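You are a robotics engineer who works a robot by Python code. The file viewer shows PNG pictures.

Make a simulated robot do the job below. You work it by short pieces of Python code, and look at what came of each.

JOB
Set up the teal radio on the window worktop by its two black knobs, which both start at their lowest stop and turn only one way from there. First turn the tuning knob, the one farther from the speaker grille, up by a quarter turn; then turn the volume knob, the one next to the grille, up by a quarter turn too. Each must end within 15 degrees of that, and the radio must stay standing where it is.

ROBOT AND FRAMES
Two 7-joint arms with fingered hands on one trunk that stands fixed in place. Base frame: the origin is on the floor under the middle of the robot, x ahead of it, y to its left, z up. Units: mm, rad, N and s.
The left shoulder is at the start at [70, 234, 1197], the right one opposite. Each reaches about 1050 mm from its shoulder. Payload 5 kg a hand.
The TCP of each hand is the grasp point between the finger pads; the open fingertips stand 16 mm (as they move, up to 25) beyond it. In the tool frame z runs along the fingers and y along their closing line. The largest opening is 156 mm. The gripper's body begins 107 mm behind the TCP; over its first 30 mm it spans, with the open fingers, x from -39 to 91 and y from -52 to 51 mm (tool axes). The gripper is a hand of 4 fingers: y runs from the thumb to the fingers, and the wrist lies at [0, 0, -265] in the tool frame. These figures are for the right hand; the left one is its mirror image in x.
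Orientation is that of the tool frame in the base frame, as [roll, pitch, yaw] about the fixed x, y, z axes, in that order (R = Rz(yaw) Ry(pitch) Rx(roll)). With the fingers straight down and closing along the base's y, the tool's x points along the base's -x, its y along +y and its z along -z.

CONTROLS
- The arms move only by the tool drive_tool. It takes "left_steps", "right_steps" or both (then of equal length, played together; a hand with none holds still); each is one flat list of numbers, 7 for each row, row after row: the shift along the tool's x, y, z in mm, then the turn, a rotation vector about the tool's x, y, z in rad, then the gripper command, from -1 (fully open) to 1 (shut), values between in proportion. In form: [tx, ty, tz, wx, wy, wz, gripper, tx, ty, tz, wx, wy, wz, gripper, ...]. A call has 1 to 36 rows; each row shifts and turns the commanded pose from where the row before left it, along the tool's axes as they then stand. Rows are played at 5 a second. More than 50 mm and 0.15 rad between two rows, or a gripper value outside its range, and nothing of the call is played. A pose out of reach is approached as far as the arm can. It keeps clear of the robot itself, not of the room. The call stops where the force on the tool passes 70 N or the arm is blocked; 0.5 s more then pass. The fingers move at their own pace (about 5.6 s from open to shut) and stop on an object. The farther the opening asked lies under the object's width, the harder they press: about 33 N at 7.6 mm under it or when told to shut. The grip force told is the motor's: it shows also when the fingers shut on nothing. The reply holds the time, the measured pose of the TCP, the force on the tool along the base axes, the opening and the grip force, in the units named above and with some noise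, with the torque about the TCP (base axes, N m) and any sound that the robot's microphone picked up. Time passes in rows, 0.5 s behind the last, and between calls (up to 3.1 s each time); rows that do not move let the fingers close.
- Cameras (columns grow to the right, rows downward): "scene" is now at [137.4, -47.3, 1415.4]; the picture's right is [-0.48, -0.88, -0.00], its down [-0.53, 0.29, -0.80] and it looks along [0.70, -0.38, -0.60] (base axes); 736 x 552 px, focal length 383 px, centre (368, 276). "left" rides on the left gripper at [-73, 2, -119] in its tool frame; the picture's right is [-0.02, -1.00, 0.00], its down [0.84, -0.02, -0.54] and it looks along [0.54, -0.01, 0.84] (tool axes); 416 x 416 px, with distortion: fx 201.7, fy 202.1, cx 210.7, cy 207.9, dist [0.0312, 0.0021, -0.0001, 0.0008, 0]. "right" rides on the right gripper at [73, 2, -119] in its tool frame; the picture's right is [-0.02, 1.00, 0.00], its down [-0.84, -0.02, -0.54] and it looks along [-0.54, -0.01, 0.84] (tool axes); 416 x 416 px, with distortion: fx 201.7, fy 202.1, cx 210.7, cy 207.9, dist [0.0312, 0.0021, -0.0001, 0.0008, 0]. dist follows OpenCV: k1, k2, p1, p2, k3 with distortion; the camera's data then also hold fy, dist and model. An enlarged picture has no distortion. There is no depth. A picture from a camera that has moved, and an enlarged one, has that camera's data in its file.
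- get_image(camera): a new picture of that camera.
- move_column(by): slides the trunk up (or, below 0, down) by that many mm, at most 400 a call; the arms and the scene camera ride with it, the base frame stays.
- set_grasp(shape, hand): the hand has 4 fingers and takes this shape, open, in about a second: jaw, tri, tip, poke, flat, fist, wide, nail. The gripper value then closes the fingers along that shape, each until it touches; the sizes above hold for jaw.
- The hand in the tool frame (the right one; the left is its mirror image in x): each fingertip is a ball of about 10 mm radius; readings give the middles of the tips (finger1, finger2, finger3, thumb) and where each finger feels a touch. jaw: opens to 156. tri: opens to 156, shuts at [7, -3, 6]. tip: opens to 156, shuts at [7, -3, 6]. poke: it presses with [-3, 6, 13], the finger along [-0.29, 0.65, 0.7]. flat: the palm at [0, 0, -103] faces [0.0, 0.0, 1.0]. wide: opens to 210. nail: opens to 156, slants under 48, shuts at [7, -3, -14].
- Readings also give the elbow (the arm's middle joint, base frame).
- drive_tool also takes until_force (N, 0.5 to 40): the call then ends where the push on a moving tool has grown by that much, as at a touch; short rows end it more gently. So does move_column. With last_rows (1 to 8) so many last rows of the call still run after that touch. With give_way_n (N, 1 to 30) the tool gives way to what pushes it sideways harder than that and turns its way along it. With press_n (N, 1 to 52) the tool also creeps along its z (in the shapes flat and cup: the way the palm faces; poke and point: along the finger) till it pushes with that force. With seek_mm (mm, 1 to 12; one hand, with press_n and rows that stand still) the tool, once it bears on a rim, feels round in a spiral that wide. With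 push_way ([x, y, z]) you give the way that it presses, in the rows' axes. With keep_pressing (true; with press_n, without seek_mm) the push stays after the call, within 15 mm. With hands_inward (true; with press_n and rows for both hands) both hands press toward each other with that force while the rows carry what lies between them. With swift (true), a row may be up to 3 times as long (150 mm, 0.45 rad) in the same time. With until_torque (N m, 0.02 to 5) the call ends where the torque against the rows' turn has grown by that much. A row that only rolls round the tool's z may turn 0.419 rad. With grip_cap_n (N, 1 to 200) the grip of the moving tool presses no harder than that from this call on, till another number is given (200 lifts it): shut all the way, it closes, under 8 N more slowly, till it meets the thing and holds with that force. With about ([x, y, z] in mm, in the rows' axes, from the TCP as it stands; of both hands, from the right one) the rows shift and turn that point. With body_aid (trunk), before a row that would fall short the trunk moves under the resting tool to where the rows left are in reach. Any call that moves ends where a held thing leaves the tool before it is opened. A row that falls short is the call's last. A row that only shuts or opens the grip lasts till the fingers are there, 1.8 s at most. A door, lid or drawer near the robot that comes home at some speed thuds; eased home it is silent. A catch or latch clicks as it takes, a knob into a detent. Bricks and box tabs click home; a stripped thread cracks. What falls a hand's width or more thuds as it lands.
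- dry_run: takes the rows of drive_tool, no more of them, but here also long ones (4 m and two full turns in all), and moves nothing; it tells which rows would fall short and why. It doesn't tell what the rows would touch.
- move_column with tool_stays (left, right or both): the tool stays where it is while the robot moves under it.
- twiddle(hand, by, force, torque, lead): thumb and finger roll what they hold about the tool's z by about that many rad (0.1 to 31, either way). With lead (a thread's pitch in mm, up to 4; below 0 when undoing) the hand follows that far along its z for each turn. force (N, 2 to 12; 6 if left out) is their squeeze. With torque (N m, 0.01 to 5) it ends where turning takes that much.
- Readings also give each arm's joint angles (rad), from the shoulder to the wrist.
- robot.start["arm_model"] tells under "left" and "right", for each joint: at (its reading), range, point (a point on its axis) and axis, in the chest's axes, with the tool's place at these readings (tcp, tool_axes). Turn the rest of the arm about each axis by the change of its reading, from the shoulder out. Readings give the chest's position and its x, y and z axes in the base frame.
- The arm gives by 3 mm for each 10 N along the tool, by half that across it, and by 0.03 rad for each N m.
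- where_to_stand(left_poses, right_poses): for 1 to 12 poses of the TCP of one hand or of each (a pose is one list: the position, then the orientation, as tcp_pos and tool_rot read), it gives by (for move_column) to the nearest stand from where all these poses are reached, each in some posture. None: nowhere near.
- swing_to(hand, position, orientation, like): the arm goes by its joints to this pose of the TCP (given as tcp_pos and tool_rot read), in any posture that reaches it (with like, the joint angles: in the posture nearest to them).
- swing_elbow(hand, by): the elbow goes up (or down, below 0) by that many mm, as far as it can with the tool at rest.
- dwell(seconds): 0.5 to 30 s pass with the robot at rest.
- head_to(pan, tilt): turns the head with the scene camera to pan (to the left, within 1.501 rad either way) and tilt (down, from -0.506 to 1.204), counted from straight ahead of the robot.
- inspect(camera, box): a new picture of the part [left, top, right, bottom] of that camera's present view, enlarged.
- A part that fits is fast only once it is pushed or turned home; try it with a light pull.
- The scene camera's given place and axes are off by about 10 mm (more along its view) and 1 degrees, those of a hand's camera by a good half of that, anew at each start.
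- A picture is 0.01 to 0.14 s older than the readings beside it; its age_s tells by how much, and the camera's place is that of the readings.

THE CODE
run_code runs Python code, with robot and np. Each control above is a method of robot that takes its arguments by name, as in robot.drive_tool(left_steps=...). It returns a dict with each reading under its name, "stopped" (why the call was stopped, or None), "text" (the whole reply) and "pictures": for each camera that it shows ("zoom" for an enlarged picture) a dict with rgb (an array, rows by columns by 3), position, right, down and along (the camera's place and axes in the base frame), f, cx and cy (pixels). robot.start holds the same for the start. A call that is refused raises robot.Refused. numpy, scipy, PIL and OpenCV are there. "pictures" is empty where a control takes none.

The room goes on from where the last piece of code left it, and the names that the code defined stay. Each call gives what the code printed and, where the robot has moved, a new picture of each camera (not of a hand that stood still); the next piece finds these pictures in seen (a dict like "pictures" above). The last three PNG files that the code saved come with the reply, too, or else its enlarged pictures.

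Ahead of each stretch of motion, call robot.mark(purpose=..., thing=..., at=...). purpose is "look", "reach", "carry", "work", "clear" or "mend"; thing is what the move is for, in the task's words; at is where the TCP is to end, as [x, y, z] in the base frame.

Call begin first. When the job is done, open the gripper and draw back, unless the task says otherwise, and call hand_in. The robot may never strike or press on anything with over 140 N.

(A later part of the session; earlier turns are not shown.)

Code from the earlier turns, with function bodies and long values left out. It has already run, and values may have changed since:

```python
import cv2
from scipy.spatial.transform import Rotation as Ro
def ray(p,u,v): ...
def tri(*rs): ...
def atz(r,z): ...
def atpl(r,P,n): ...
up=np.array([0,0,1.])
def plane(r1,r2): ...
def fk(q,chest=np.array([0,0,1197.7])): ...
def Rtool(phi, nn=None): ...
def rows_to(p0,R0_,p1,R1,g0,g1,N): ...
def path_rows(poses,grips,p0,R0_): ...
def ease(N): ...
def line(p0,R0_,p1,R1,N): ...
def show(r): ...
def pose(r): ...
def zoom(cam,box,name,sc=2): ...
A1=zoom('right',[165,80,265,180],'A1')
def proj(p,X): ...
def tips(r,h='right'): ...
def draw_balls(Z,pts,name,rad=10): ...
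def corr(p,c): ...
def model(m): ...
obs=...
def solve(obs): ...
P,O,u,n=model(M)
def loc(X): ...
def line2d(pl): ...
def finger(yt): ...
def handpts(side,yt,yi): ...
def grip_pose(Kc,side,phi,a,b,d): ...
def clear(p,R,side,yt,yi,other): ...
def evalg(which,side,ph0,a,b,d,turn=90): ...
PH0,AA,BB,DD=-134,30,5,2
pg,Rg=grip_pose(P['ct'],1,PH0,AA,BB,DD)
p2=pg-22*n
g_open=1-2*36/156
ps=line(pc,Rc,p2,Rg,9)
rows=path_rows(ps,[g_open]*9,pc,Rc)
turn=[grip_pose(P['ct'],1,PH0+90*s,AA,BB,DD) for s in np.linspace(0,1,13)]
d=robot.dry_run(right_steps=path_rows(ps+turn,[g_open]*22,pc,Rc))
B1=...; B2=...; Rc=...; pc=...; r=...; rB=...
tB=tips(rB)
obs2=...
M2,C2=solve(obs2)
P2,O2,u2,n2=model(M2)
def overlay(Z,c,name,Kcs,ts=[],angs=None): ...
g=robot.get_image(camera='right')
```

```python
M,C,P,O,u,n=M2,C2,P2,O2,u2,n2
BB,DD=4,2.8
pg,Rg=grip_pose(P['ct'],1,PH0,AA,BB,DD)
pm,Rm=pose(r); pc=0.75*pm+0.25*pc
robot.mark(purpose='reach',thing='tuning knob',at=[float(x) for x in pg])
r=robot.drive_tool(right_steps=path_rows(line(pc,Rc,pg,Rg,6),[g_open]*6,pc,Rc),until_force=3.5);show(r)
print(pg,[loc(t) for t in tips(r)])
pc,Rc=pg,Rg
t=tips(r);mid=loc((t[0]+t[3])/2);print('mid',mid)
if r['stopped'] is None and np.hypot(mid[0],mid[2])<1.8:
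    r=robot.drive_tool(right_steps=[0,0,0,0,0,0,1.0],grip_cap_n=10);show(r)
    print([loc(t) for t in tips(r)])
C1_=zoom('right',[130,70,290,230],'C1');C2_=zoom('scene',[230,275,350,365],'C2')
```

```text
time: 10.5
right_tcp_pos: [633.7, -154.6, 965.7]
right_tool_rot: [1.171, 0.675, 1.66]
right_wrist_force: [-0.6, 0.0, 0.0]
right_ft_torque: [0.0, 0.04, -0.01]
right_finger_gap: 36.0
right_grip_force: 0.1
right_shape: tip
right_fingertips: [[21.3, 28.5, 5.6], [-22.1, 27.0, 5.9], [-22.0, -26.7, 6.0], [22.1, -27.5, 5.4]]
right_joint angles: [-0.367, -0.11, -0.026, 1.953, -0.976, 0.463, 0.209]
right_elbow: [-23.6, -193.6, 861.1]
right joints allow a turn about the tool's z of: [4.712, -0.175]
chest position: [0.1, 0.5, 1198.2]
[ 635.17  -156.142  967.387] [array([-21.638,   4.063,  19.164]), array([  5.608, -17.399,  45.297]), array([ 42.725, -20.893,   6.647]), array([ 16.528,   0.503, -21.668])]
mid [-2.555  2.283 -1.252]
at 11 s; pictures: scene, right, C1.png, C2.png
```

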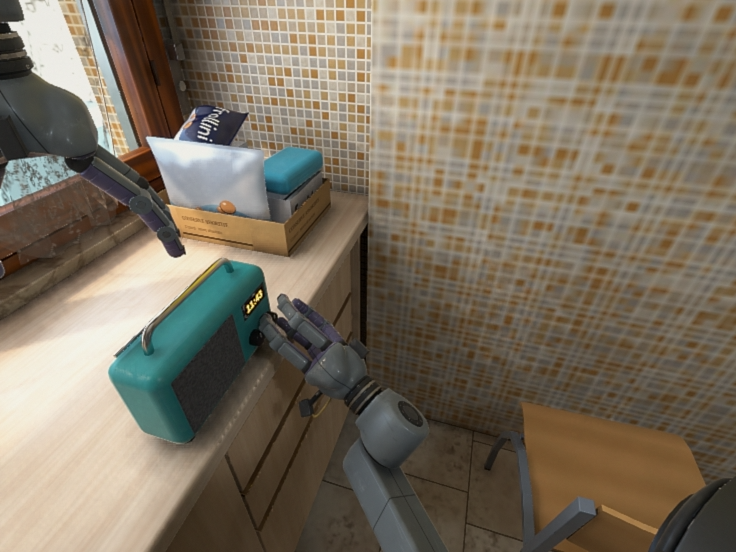

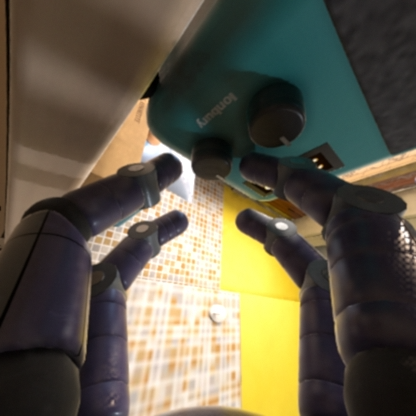

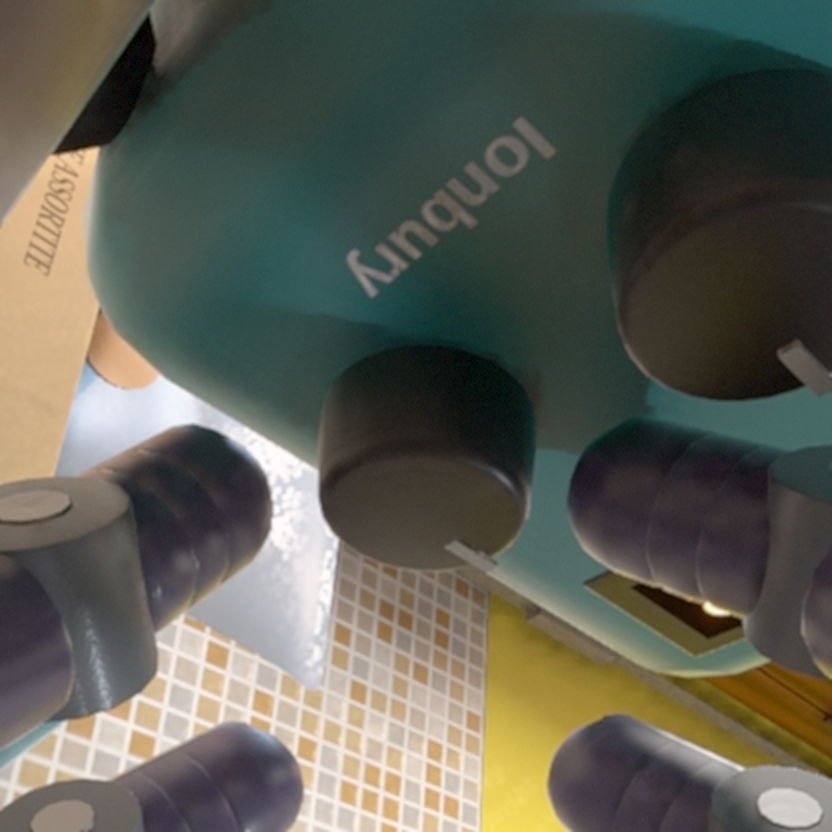

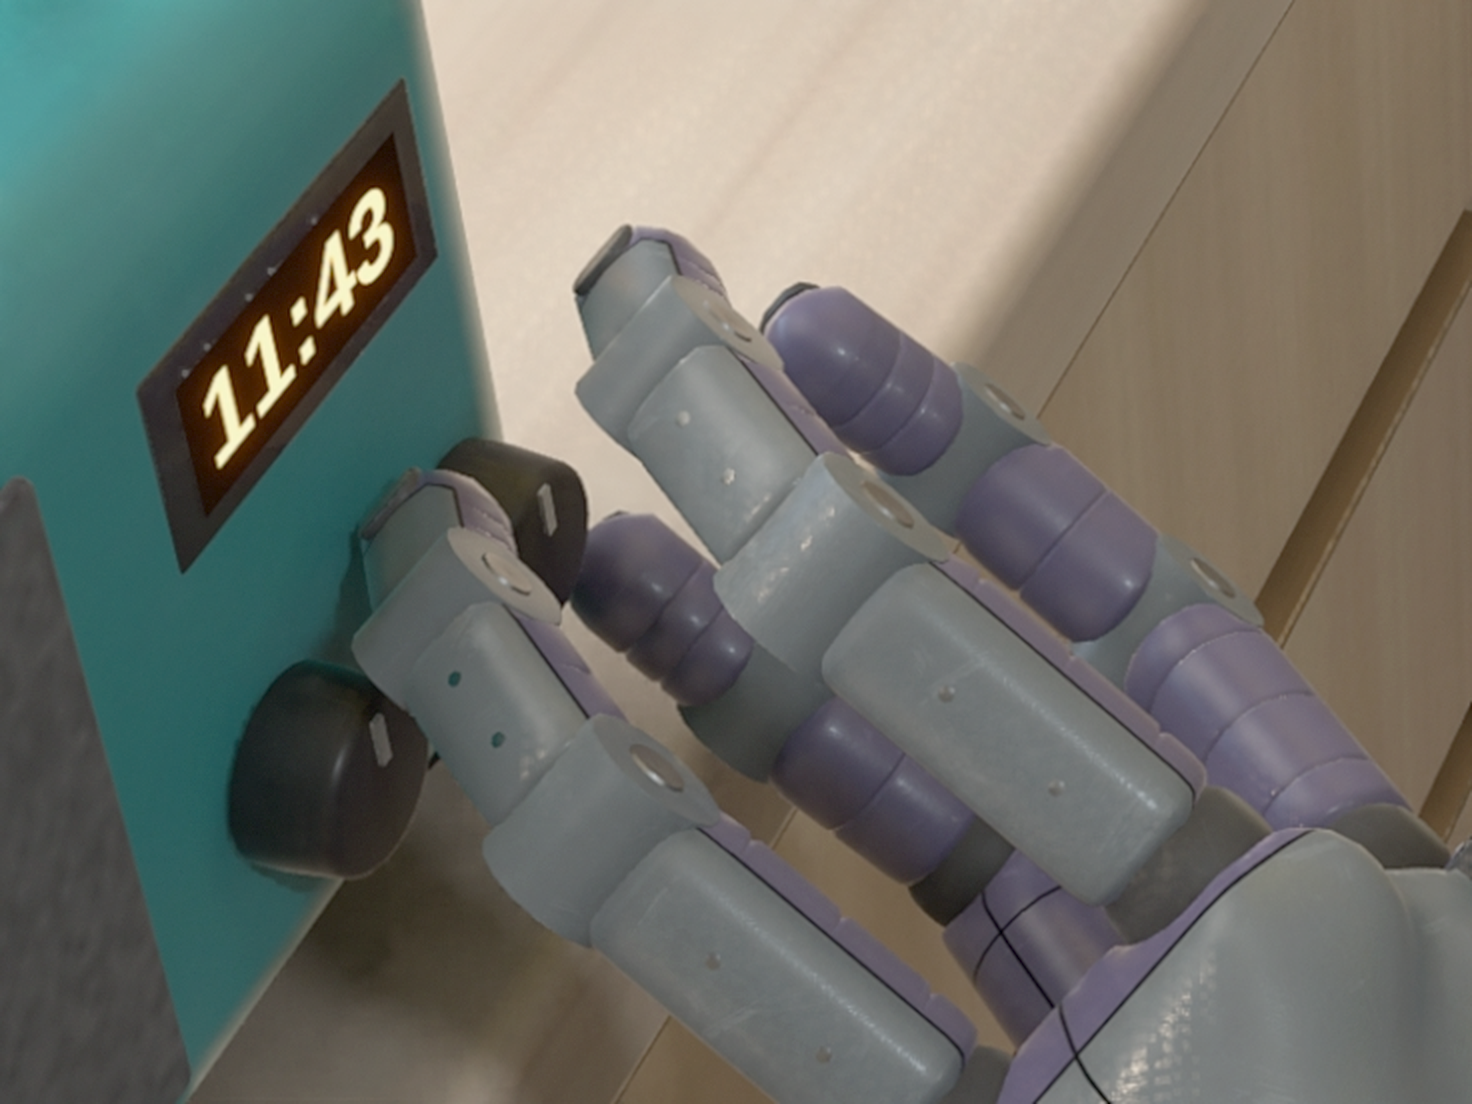

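```python
rC=r;tC=tips(rC)
print(rC['pictures']['right']['position'] if 'right' in rC['pictures'] else None,C1_['position'],seen['right']['position'])
print(rB['pictures']['right']['position'] if 'right' in rB['pictures'] else None,B1['position'],g['pictures']['right']['position'])
obs3=obs2+[('r',C1_,'mt',(471,556),2.5),('r',C1_,'mv',(808,369),4),('s',C2_,'mt',(547,510),2),('s',C2_,'mv',(381,740),2),('s',C2_,tC[3],(634,579),6),('s',C2_,tC[2],(829,351),6)]
M3,C3=solve(obs3);P3,O3,u3,n3=model(M3);print(loc(O3))
overlay(C1_,C3['r'],'o1.png',[P3['ct'],P3['cv']],tC)
```

```text
None [ 521.6 -136.8  885.4] [ 521.6 -136.8  885.4]
None [ 506.9 -153.5  888.3] [ 506.9 -153.5  888.3]
{'x': (636.908, 0.427), 'y': (-138.789, 0.26), 'z': (955.149, 0.374), 'yaw': (0.783, 0.005), 'sp': (46.909, 0.241), 'mh': (9.443, 0.258), 'dep': (15.968, 0.351), 'dl': (-56.731, 0.353), 'dr': (9.227, 0.389), 'db': (44.101, 0.399), 'dt': (74.908, 0.441), 'gr': (-80.024, 0.375), 'gl': (-210.03, 0.904), 'gb': (-26.527, 0.454), 'gt': (81.052, 0.579), 'gd': (15.543, 0.479), 'pn': (58.112, 2.464), 'pz': (101.305, 2.644), 'pa': (-188.27, 1.833), 'pb': (-11.184, 3.158)}
[[-0.798  0.559 -0.455 -0.001  0.005 -0.01 ]
 [ 0.385  0.029  0.794 -0.009 -0.004 -0.009]
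 [-0.691  0.157 -0.226 -0.002  0.001 -0.005]]
[-0.  -0.5  0.1 -0.5 -2.2  1.4 -0.8  1.4 -0.  -0.8 -0.9  0.  -0.   0.6
  1.  -0.   0.1 -0.2 -0.4  1.2  1.6 -0.7  0.7  0.7 -0.1  0.1 -0.   0.7
  0.6  0.  -0.4 -0.6  0.1 -0.2 -0.3  0.8 -0.6 -0.1 -0.1  0.   0.4  0.
 -0.1 -0.2  0.2  0.3  0.4  0.6 -0.3 -0.4 -1.   0.6 -1.9 -1.2 -1.4 -0.8
 -1.4  0.4 -0.5 -0.8  0.2 -0.4 -0.4  0.2  1.  -0.2  0.1 -0.5 -0.1  0.3
  1.2 -1.7  0.9 -0.8  1.6  1.7  1.4  0.5 -0.6 -0.6  2.3 -1.2  0.3 -1.2
 -0.6 -1.5  1.1 -0.3 -0.1  0.9  1.1 -0.7 -0.3  0.1 -1.2  1.4 -1.8  1.2
 -0.1  0.1 -0.  -0.1  0.4 -0.8  0.1  0.   0.2 -1.3 -0.6 -1.3 -0.2  0.1
 -0.  -0.2  0.1 -0.8 -0.4]
[-0.336  0.096 -0.273]
[654.47  492.965]
[613.6   772.778]
[248.902 776.214]
[202.611 495.007]
at 11 s; pictures: o1.png
```

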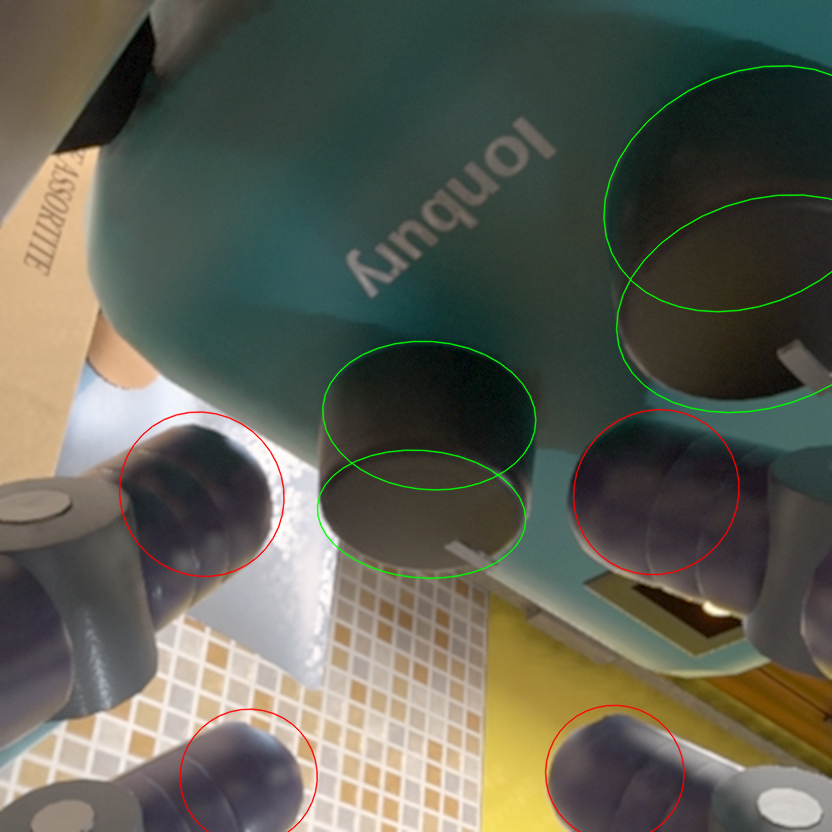

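```python
dl=Rc.T@(1.3*u+0.5*n+0.8*up)
r=robot.drive_tool(right_steps=[float(x) for x in dl]+[0,0,0,0.62]+[0,0,0,0,0,0,1.0],grip_cap_n=10);show(r)
t=tips(r);print([loc(x) for x in t],loc((t[0]+t[3])/2))
D1=zoom('right',[130,70,290,230],'D1');D2=zoom('scene',[230,275,350,365],'D2')
```

```text
time: 13.1
right_tcp_pos: [635.8, -156.6, 967.4]
right_tool_rot: [1.171, 0.674, 1.662]
right_wrist_force: [-0.5, 0.0, 0.6]
right_ft_torque: [0.02, -0.01, -0.01]
right_finger_gap: 13.9
right_grip_force: 10.0
right_shape: tip
right_fingertips: [[22.1, 21.0, 6.3], [-22.2, 7.6, 6.4], [-22.2, -7.4, 6.2], [21.8, -19.3, 6.4]]
right_touch: [[22.2, 14.1, 6.5], -, -, [21.3, -11.6, 5.9]]
right_joint angles: [-0.363, -0.106, -0.026, 1.953, -0.976, 0.459, 0.213]
right_elbow: [-22.7, -195.3, 861.8]
right joints allow a turn about the tool's z of: [4.712, -0.175]
chest position: [0.0, 0.3, 1198.2]
[array([-13.787,   4.59 ,  15.214]), array([ 22.21 , -18.237,  33.249]), array([ 32.497, -19.397,  22.392]), array([ 14.287,   1.877, -13.573])] [0.25  3.234 0.821]
at 13 s; pictures: scene, right, D1.png, D2.png
```

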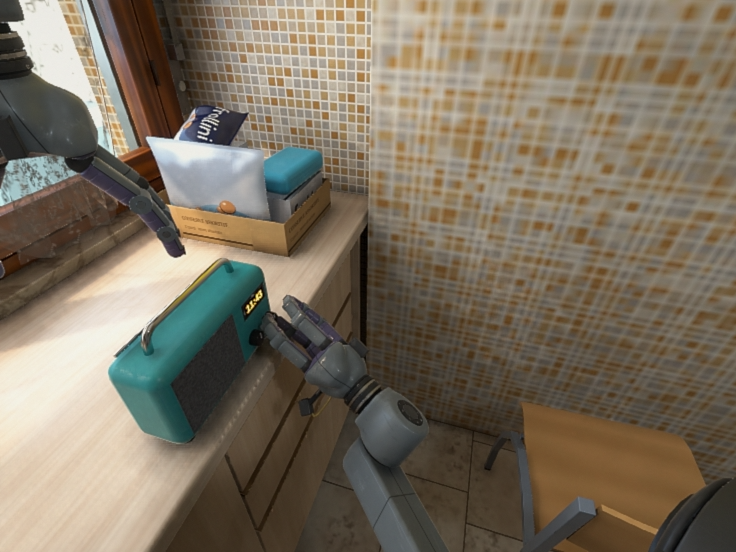

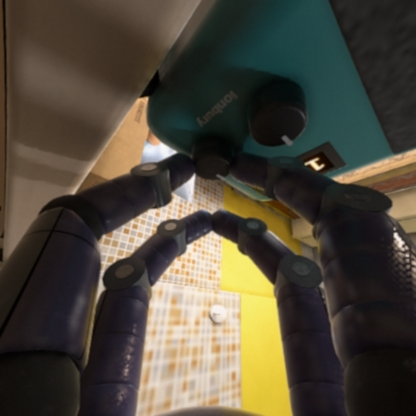

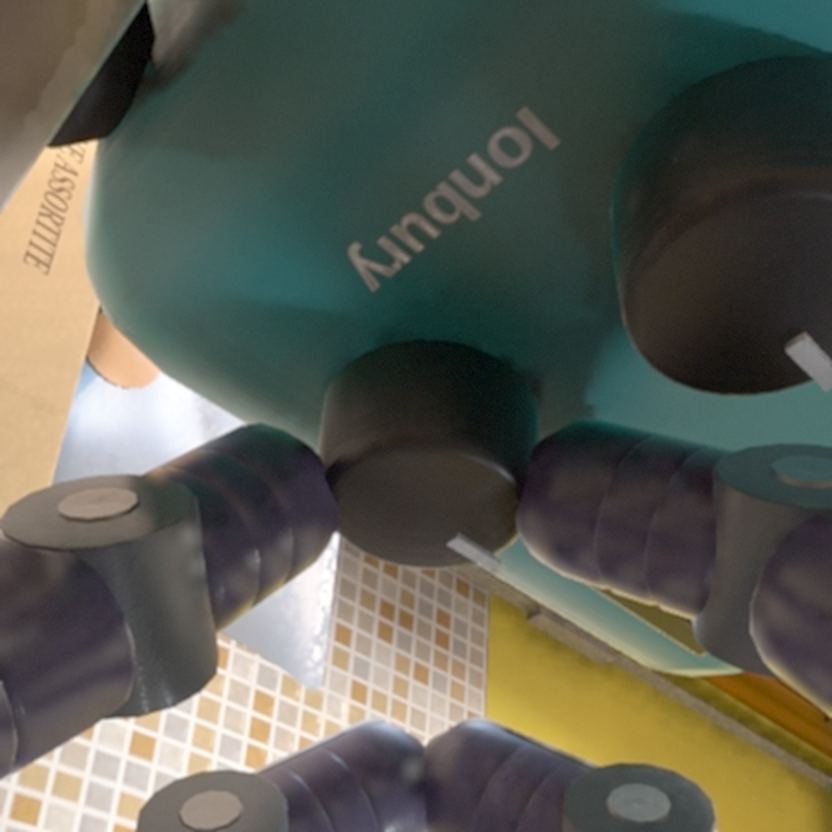

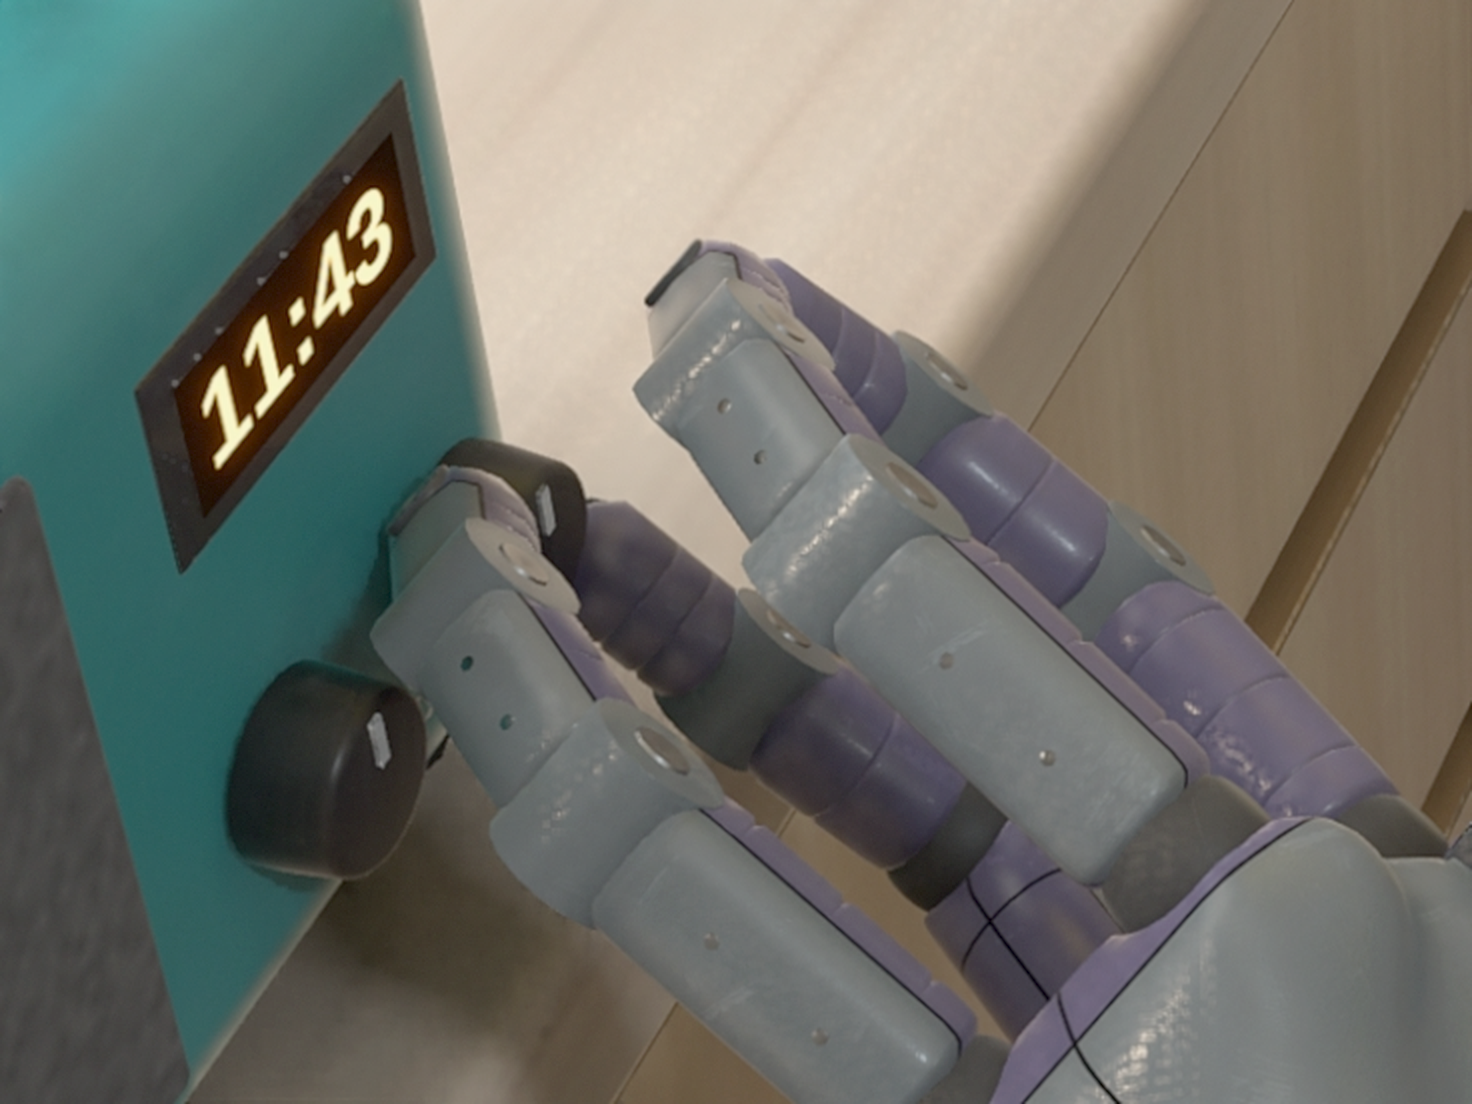

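```python
ab=np.array([21.8,0.7,6.2]);ax=Rc.T@n
def turn_rows(deg,N,g=1.0):
    s=np.diff(np.r_[0,ease(N)])
    return [float(x) for k in s for x in [0,0,0,*(ax*np.radians(deg)*k),g]]
def after_turn(p,R,deg):
    R2=R@Ro.from_rotvec(ax*np.radians(deg)).as_matrix()
    return p+R@ab-R2@ab,R2
robot.mark(purpose='work',thing='tuning knob',at=[float(x) for x in after_turn(pc,Rc,90)[0]])
r=robot.drive_tool(right_steps=turn_rows(25,7),about=[float(x) for x in ab],until_torque=0.2);show(r)
pc,Rc=after_turn(pc,Rc,25)
t=tips(r);print(pc,Ro.from_matrix(Rc).as_euler('xyz'),[loc(x) for x in t],loc((t[0]+t[3])/2))
E1=zoom('right',[130,70,290,230],'E1');E2=zoom('scene',[230,275,350,365],'E2')
```

```text
time: 14.8
right_tcp_pos: [637.9, -158.7, 960.2]
right_tool_rot: [1.456, 0.322, 1.804]
right_wrist_force: [-3.4, 1.2, -0.5]
right_ft_torque: [-0.01, 0.04, 0.07]
right_finger_gap: 13.7
right_grip_force: 10.1
right_shape: tip
right_fingertips: [[21.8, 20.9, 5.2], [-22.2, 7.6, 6.4], [-22.2, -7.4, 6.2], [21.8, -19.3, 6.4]]
right_touch: [[23.0, 13.8, 6.1], -, -, [21.0, -12.1, 5.8]]
right_joint angles: [-0.384, 0.202, -0.183, 2.089, -0.908, 0.014, 0.702]
right_elbow: [-27.7, -298.6, 865.6]
right joints allow a turn about the tool's z of: [3.491, -4.189]
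chest position: [-0.1, 0.1, 1198.2]
[ 637.797 -158.79   961.661] [1.459 0.32  1.799] [array([-7.476,  3.441, 18.139]), array([ 33.098, -18.142,  19.66 ]), array([ 37.921, -19.305,   5.503]), array([  6.295,   1.828, -19.614])] [-0.59   2.634 -0.738]
at 15 s; pictures: scene, right, E1.png, E2.png
```

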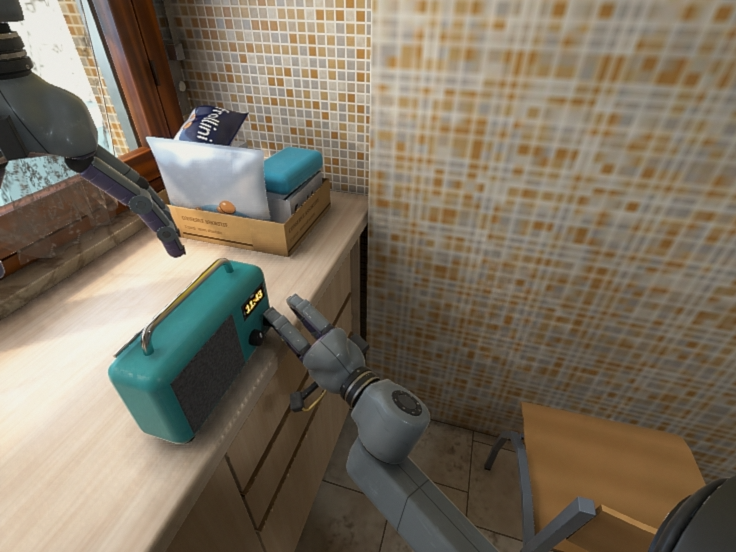

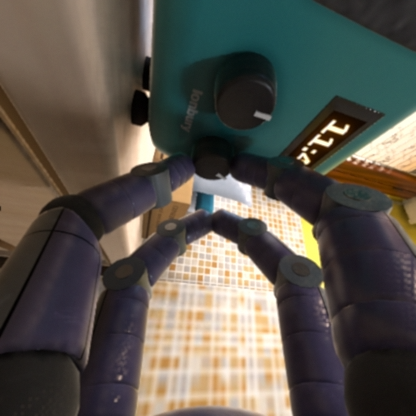

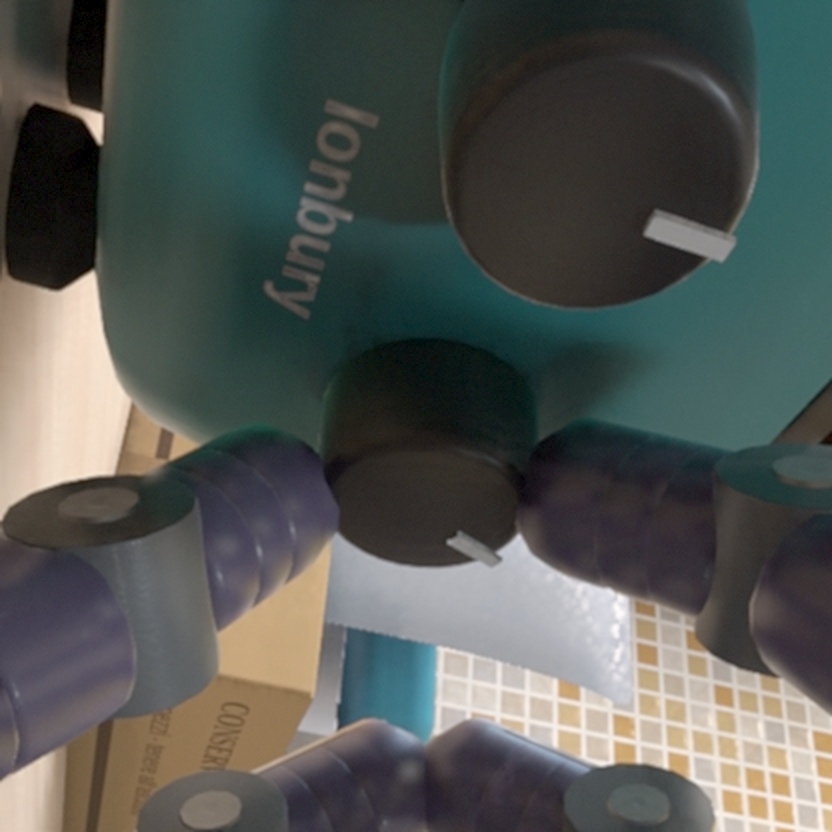

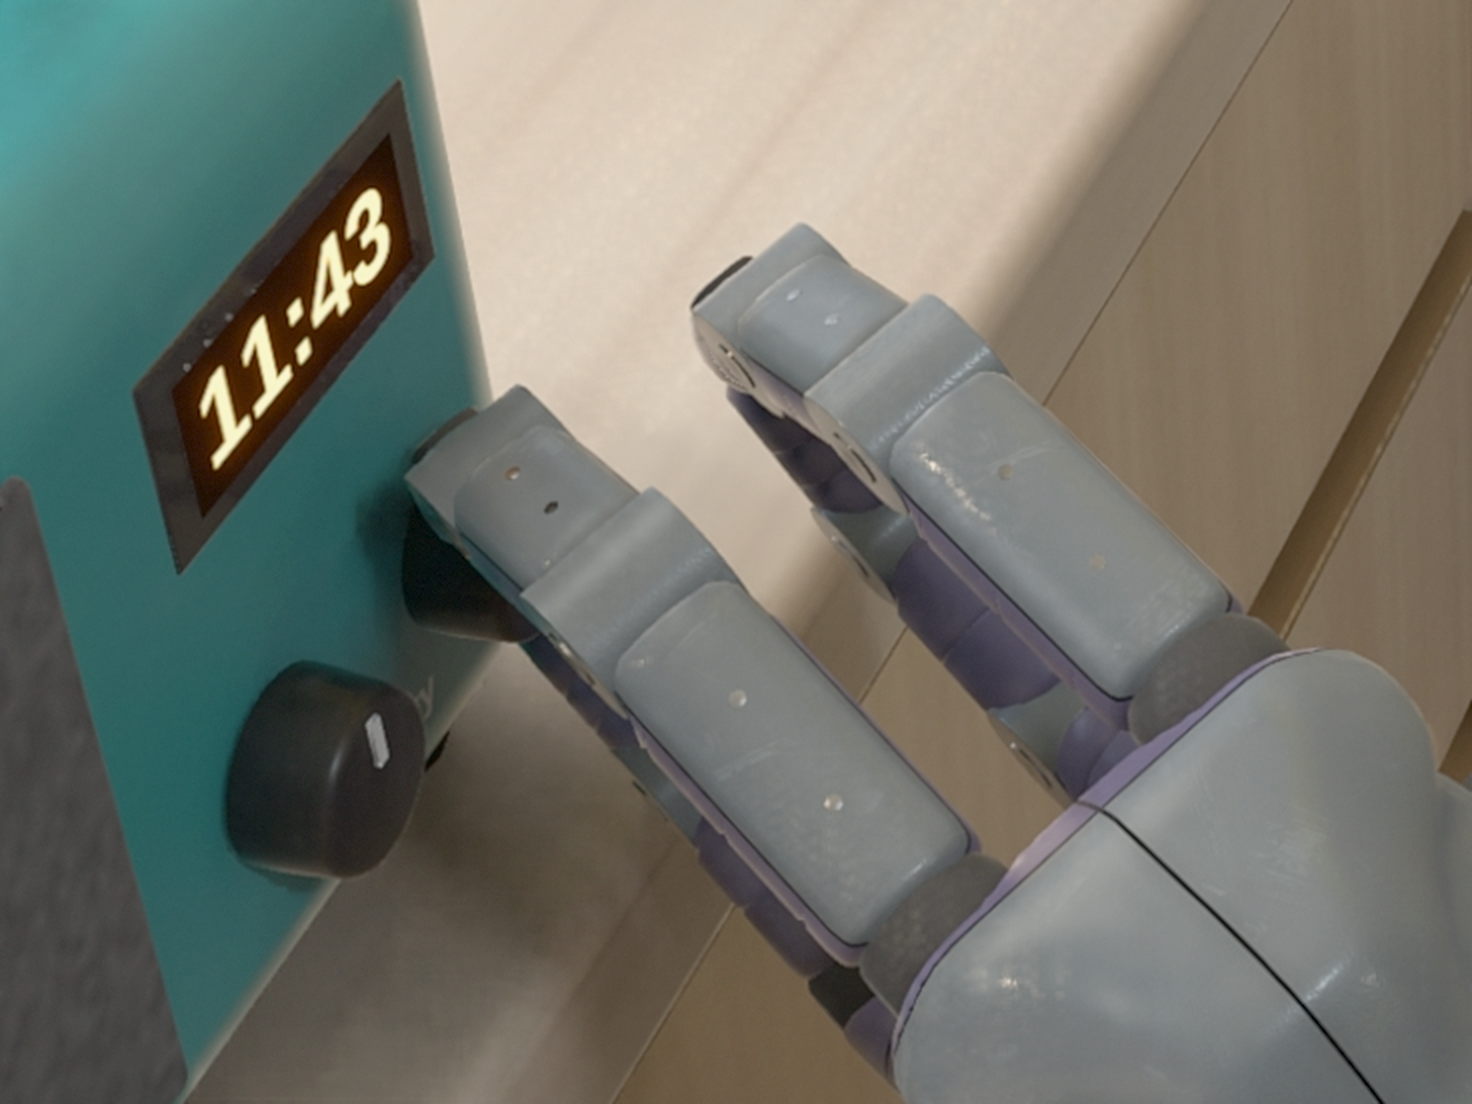

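```python
ps=[after_turn(pc,Rc,65.5*s) for s in ease(16)]
d=robot.dry_run(right_steps=path_rows(ps,[1.0]*16,pc,Rc));print(d['text'])
if 'every row is in reach' in d['text']:
    r=robot.drive_tool(right_steps=turn_rows(65.5,16),about=[float(x) for x in ab],until_torque=0.3);show(r)
    pc,Rc=after_turn(pc,Rc,65.5)
    t=tips(r);print(r['stopped'],pc,Ro.from_matrix(Rc).as_euler('xyz'),[loc(x) for x in t],loc((t[0]+t[3])/2))
    F1=zoom('right',[70,70,290,290],'F1');F2=zoom('scene',[230,275,350,365],'F2')
```

```text
every row is in reach
right fingertips at the last pose, as now bent (base frame): [[650.0, -147.0, 970.0], [647.0, -175.0, 934.0], [639.0, -168.0, 924.0], [628.0, -128.0, 942.0]]
time: 18.1
right_tcp_pos: [635.3, -157.1, 944.1]
right_tool_rot: [2.099, -0.649, 1.684]
right_wrist_force: [-0.8, -0.8, -0.2]
right_ft_torque: [-0.01, 0.01, 0.03]
right_finger_gap: 13.4
right_grip_force: 9.9
right_shape: tip
right_fingertips: [[21.8, 20.9, 5.2], [-22.2, 7.6, 6.4], [-22.2, -7.4, 6.2], [21.8, -19.3, 6.4]]
right_touch: [[23.0, 13.5, 6.6], -, -, [20.5, -13.4, 7.0]]
right_joint angles: [-0.159, 0.806, -0.298, 2.379, 0.29, -0.721, 1.171]
right_elbow: [60.1, -482.6, 947.3]
right joints allow a turn about the tool's z of: [2.094, -5.236]
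chest position: [0.4, -0.0, 1196.0]
heard: click
None [ 635.263 -156.235  944.966] [ 2.103 -0.649  1.676] [array([14.528,  2.837, 14.147]), array([ 32.8  , -18.798, -22.08 ]), array([ 21.911, -20.056, -32.322]), array([-14.141,   0.97 , -13.997])] [0.193 1.904 0.075]
at 18 s; pictures: scene, right, F1.png, F2.png
```

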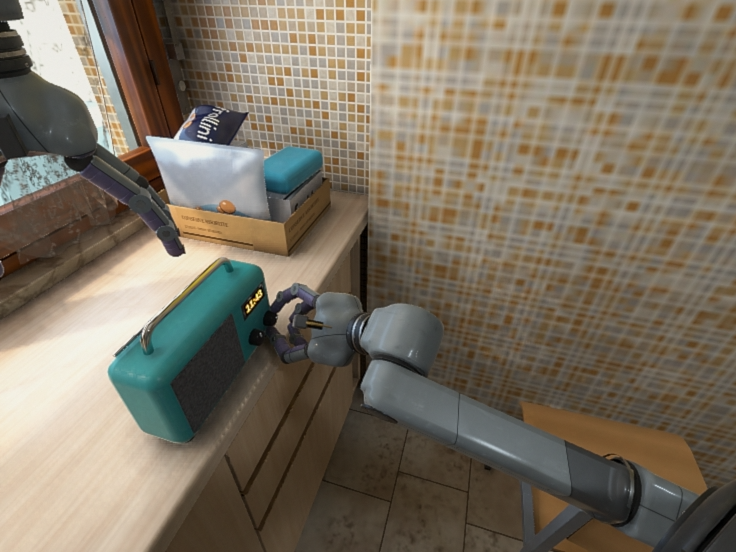

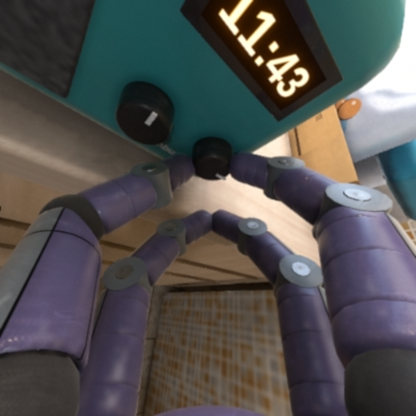

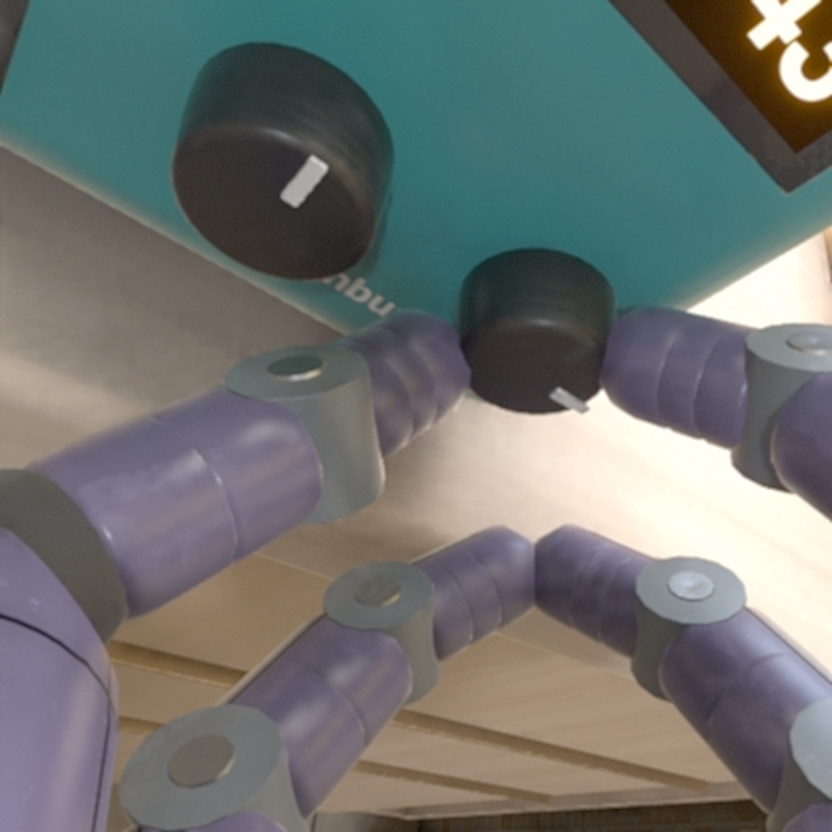

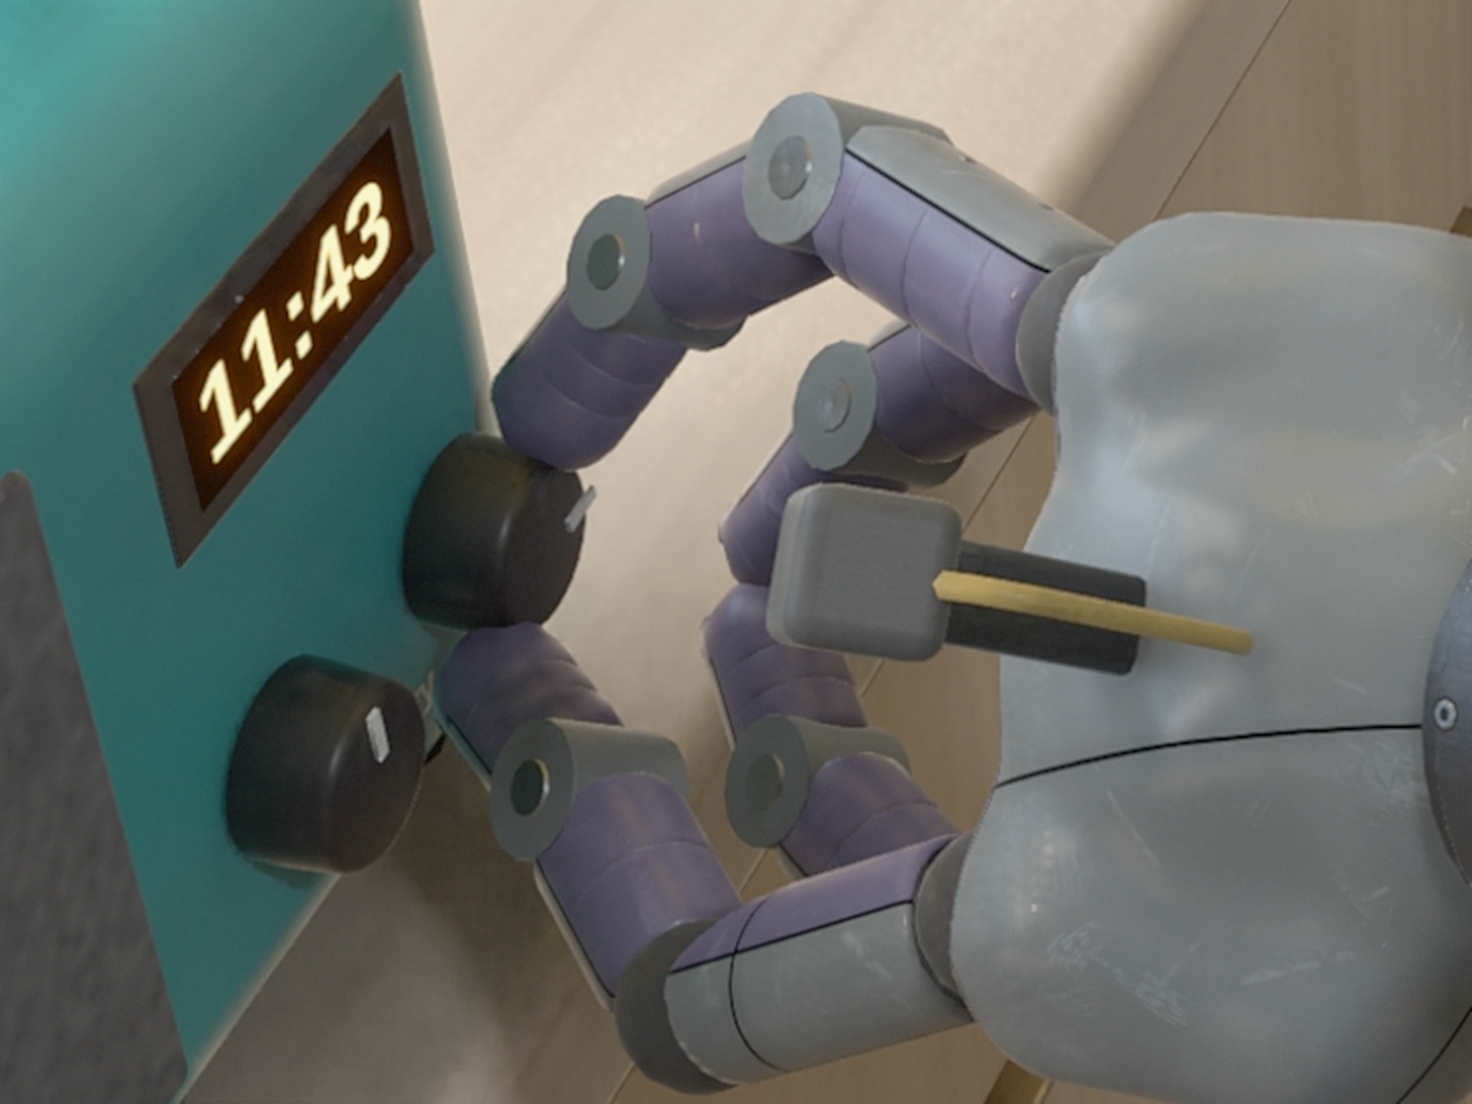

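```python
def mark_angle(Z,c,a,b,K):
    Zc=corr(Z,c);A=atpl(ray(Zc,*a),O-0.5*n,n)-K;B=atpl(ray(Zc,*b),O-0.5*n,n)-K;m=(A+B)/2
    return 'dir %.1f  pos %.1f  r %.1f'%(np.degrees(np.arctan2((B-A)@u,(B-A)[2])),np.degrees(np.arctan2(m@u,m[2])),np.hypot(m@u,m[2]))
print('start t',mark_angle(A1,C['r'],(347,589),(392,631),P['ct']),'v',mark_angle(A1,C['r'],(625,301),(669,351),P['cv']))
print('now t',mark_angle(F1,C['r'],(553,393),(586,409),P['ct']),mark_angle(F2,C['s'],(569,527),(593,490),P['ct']),'v',mark_angle(F1,C['r'],(288,203),(319,160),P['cv']))
g_rel=1-2*35/156
def plan_to_vol(ph0):
    pv,Rv=grip_pose(P['cv'],1,ph0,AA,BB,DD)
    N=17;ps=[]
    for i in range(1,N+1):
        t=i/N
        s=np.clip((t-0.12)/0.85,0,1);s=s*s*(3-2*s)
        b=np.clip(t/0.28,0,1);b=b*b*(3-2*b)*28
        e=np.clip((t-0.75)/0.25,0,1);b-=e*e*(3-2*e)*11
        p,R=grip_pose(P['ct']*(1-s)+P['cv']*s,1,(PH0+90.5)*(1-s)+ph0*s,AA,BB,DD)
        off=(pc-grip_pose(P['ct'],1,PH0+90.5,AA,BB,DD)[0])*(1-s)
        ps.append((p-b*n+off,R))
    return ps,pv,Rv
for ph0 in(-134,-130,-126):
    ps,pv,Rv=plan_to_vol(ph0)
    tn=[after_turn(pv,Rv,a) for a in np.linspace(0,90,13)]
    d=robot.dry_run(right_steps=path_rows(ps+tn,[g_rel]*30,pc,Rc));print(ph0,evalg('v',1,ph0,AA,BB,DD),d['text'])
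print(np.array([np.r_[clear(p,R,1,27,27,-46.8),clear(p,R,1,27,27,0)[1]] for p,R in ps]).round(1))
print(np.linalg.norm(np.array(path_rows(ps,[0]*17,pc,Rc)).reshape(-1,7)[:,3:6],axis=1).max())
```

```text
start t dir -0.2  pos 0.1  r 9.6 v dir 0.3  pos 0.6  r 9.5
now t dir 82.9  pos 89.7  r 8.6 dir 85.6  pos 79.8  r 8.1 v dir -2.1  pos -3.2  r 8.4
-134 [3.37  7.263 0.817] every row is in reach
right fingertips at the last pose, as now bent (base frame): [[617.0, -114.0, 970.0], [614.0, -142.0, 934.0], [606.0, -136.0, 924.0], [595.0, -95.0, 942.0]]
-130 [3.378 7.263 0.817] every row is in reach
right fingertips at the last pose, as now bent (base frame): [[618.0, -114.0, 969.0], [613.0, -141.0, 932.0], [604.0, -134.0, 923.0], [595.0, -94.0, 943.0]]
-126 [3.437 5.636 0.817] every row is in reach
right fingertips at the last pose, as now bent (base frame): [[619.0, -115.0, 968.0], [612.0, -140.0, 930.0], [603.0, -132.0, 921.0], [595.0, -94.0, 944.0]]
[[ 6.9  6.3  4.   2.5]
 [13.4 10.3 11.5  3.9]
 [21.5 15.7 20.2  9. ]
 [27.9 20.9 26.9 14.1]
 [27.4 22.6 28.8 15.4]
 [25.9 22.8 28.8 15.3]
 [24.3 23.1 28.8 15.8]
 [22.9 23.3 28.8 17.3]
 [21.9 23.4 28.8 20.1]
 [21.3 20.1 28.8 24.1]
 [21.3 17.5 28.8 26.4]
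 [21.6 16.2 28.8 26.4]
 [22.2 15.7 28.7 26.2]
 [21.3 13.9 26.5 24.5]
 [19.2 11.2 22.8 21.9]
 [17.   8.9 19.4 19.7]
 [16.   7.9 17.8 18.8]]
0.14907349351359486
at 18 s; pictures: scene
```

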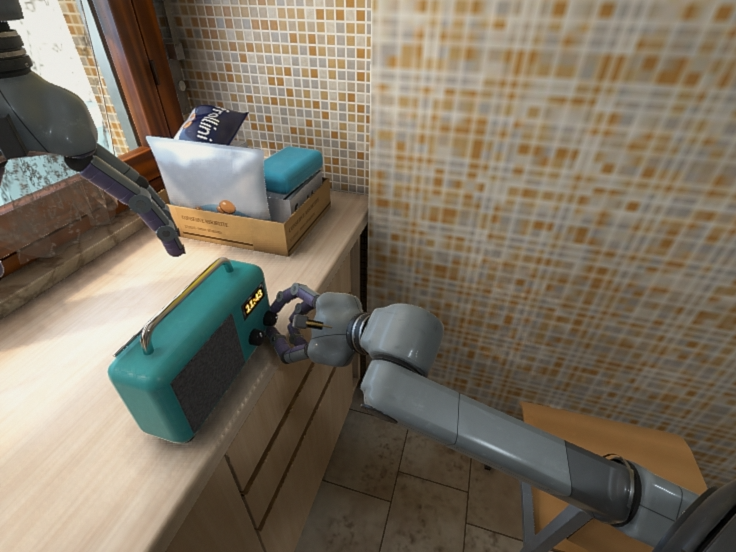

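```python
PHV=-126
ps,pv,Rv=plan_to_vol(PHV)
robot.mark(purpose='clear',thing='tuning knob',at=[float(x) for x in pc])
r=robot.drive_tool(right_steps=[0,0,0,0,0,0,g_rel]);show(r)
if r['stopped'] is None and r['right_finger_gap']>31:
    robot.mark(purpose='reach',thing='volume knob',at=[float(x) for x in pv])
    r=robot.drive_tool(right_steps=path_rows(ps,[g_rel]*len(ps),pc,Rc));show(r)
    pc,Rc=ps[-1];rG=r
    t=tips(r);print(r['stopped'],pc,Ro.from_matrix(Rc).as_euler('xyz'),[loc(x) for x in t],loc((t[0]+t[3])/2))
G1=zoom('right',[130,70,290,230],'G1');G2=zoom('scene',[220,280,340,370],'G2')
overlay(G1,C['r'],'o1.png',[P['ct'],P['cv']],tips(r))
```

```text
time: 19.6
right_tcp_pos: [635.4, -157.3, 944.2]
right_tool_rot: [2.095, -0.649, 1.685]
right_wrist_force: [-1.9, -1.4, 0.2]
right_mean force: [-0.84, -0.5, -0.17]
right_ft_torque: [0.02, -0.05, 0.03]
right_finger_gap: 36.1
right_grip_force: 0.1
right_shape: tip
right_fingertips: [[22.0, 30.2, 6.5], [-21.8, 26.7, 5.8], [-21.7, -26.8, 6.1], [22.2, -27.1, 6.2]]
right_touch: [[29.0, 29.7, 17.3], -, -, -]
right_joint angles: [-0.159, 0.805, -0.298, 2.377, 0.286, -0.721, 1.171]
right_elbow: [58.7, -481.8, 944.8]
right joints allow a turn about the tool's z of: [2.094, -5.236]
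chest position: [0.3, -0.2, 1196.0]
time: 23.3
right_tcp_pos: [592.2, -136.3, 965.1]
right_tool_rot: [1.274, 0.569, 1.721]
right_wrist_force: [0.0, -0.3, -0.3]
right_ft_torque: [0.02, 0.0, -0.03]
right_finger_gap: 35.3
right_grip_force: 0.0
right_shape: tip
right_fingertips: [[22.0, 27.0, 6.1], [-21.8, 26.7, 5.8], [-21.7, -26.8, 6.1], [22.2, -27.1, 6.2]]
right_joint angles: [-0.522, -0.108, -0.113, 2.094, -0.976, 0.36, 0.272]
right_elbow: [-77.1, -196.2, 877.9]
right joints allow a turn about the tool's z of: [4.887, -0.175]
chest position: [0.3, -0.1, 1196.2]
None [ 591.214 -135.959  965.772] [1.276 0.567 1.719] [array([-61.774, -11.855,  21.078]), array([-31.935, -33.903,  44.362]), array([ -0.384, -37.223,   1.282]), array([-30.025, -15.338, -22.588])] [-45.9   -13.596  -0.755]
[617.21  498.198]
[590.929 781.358]
[227.358 784.643]
[181.806 504.339]
at 23 s; pictures: scene, right, G1.png, G2.png, o1.png
```

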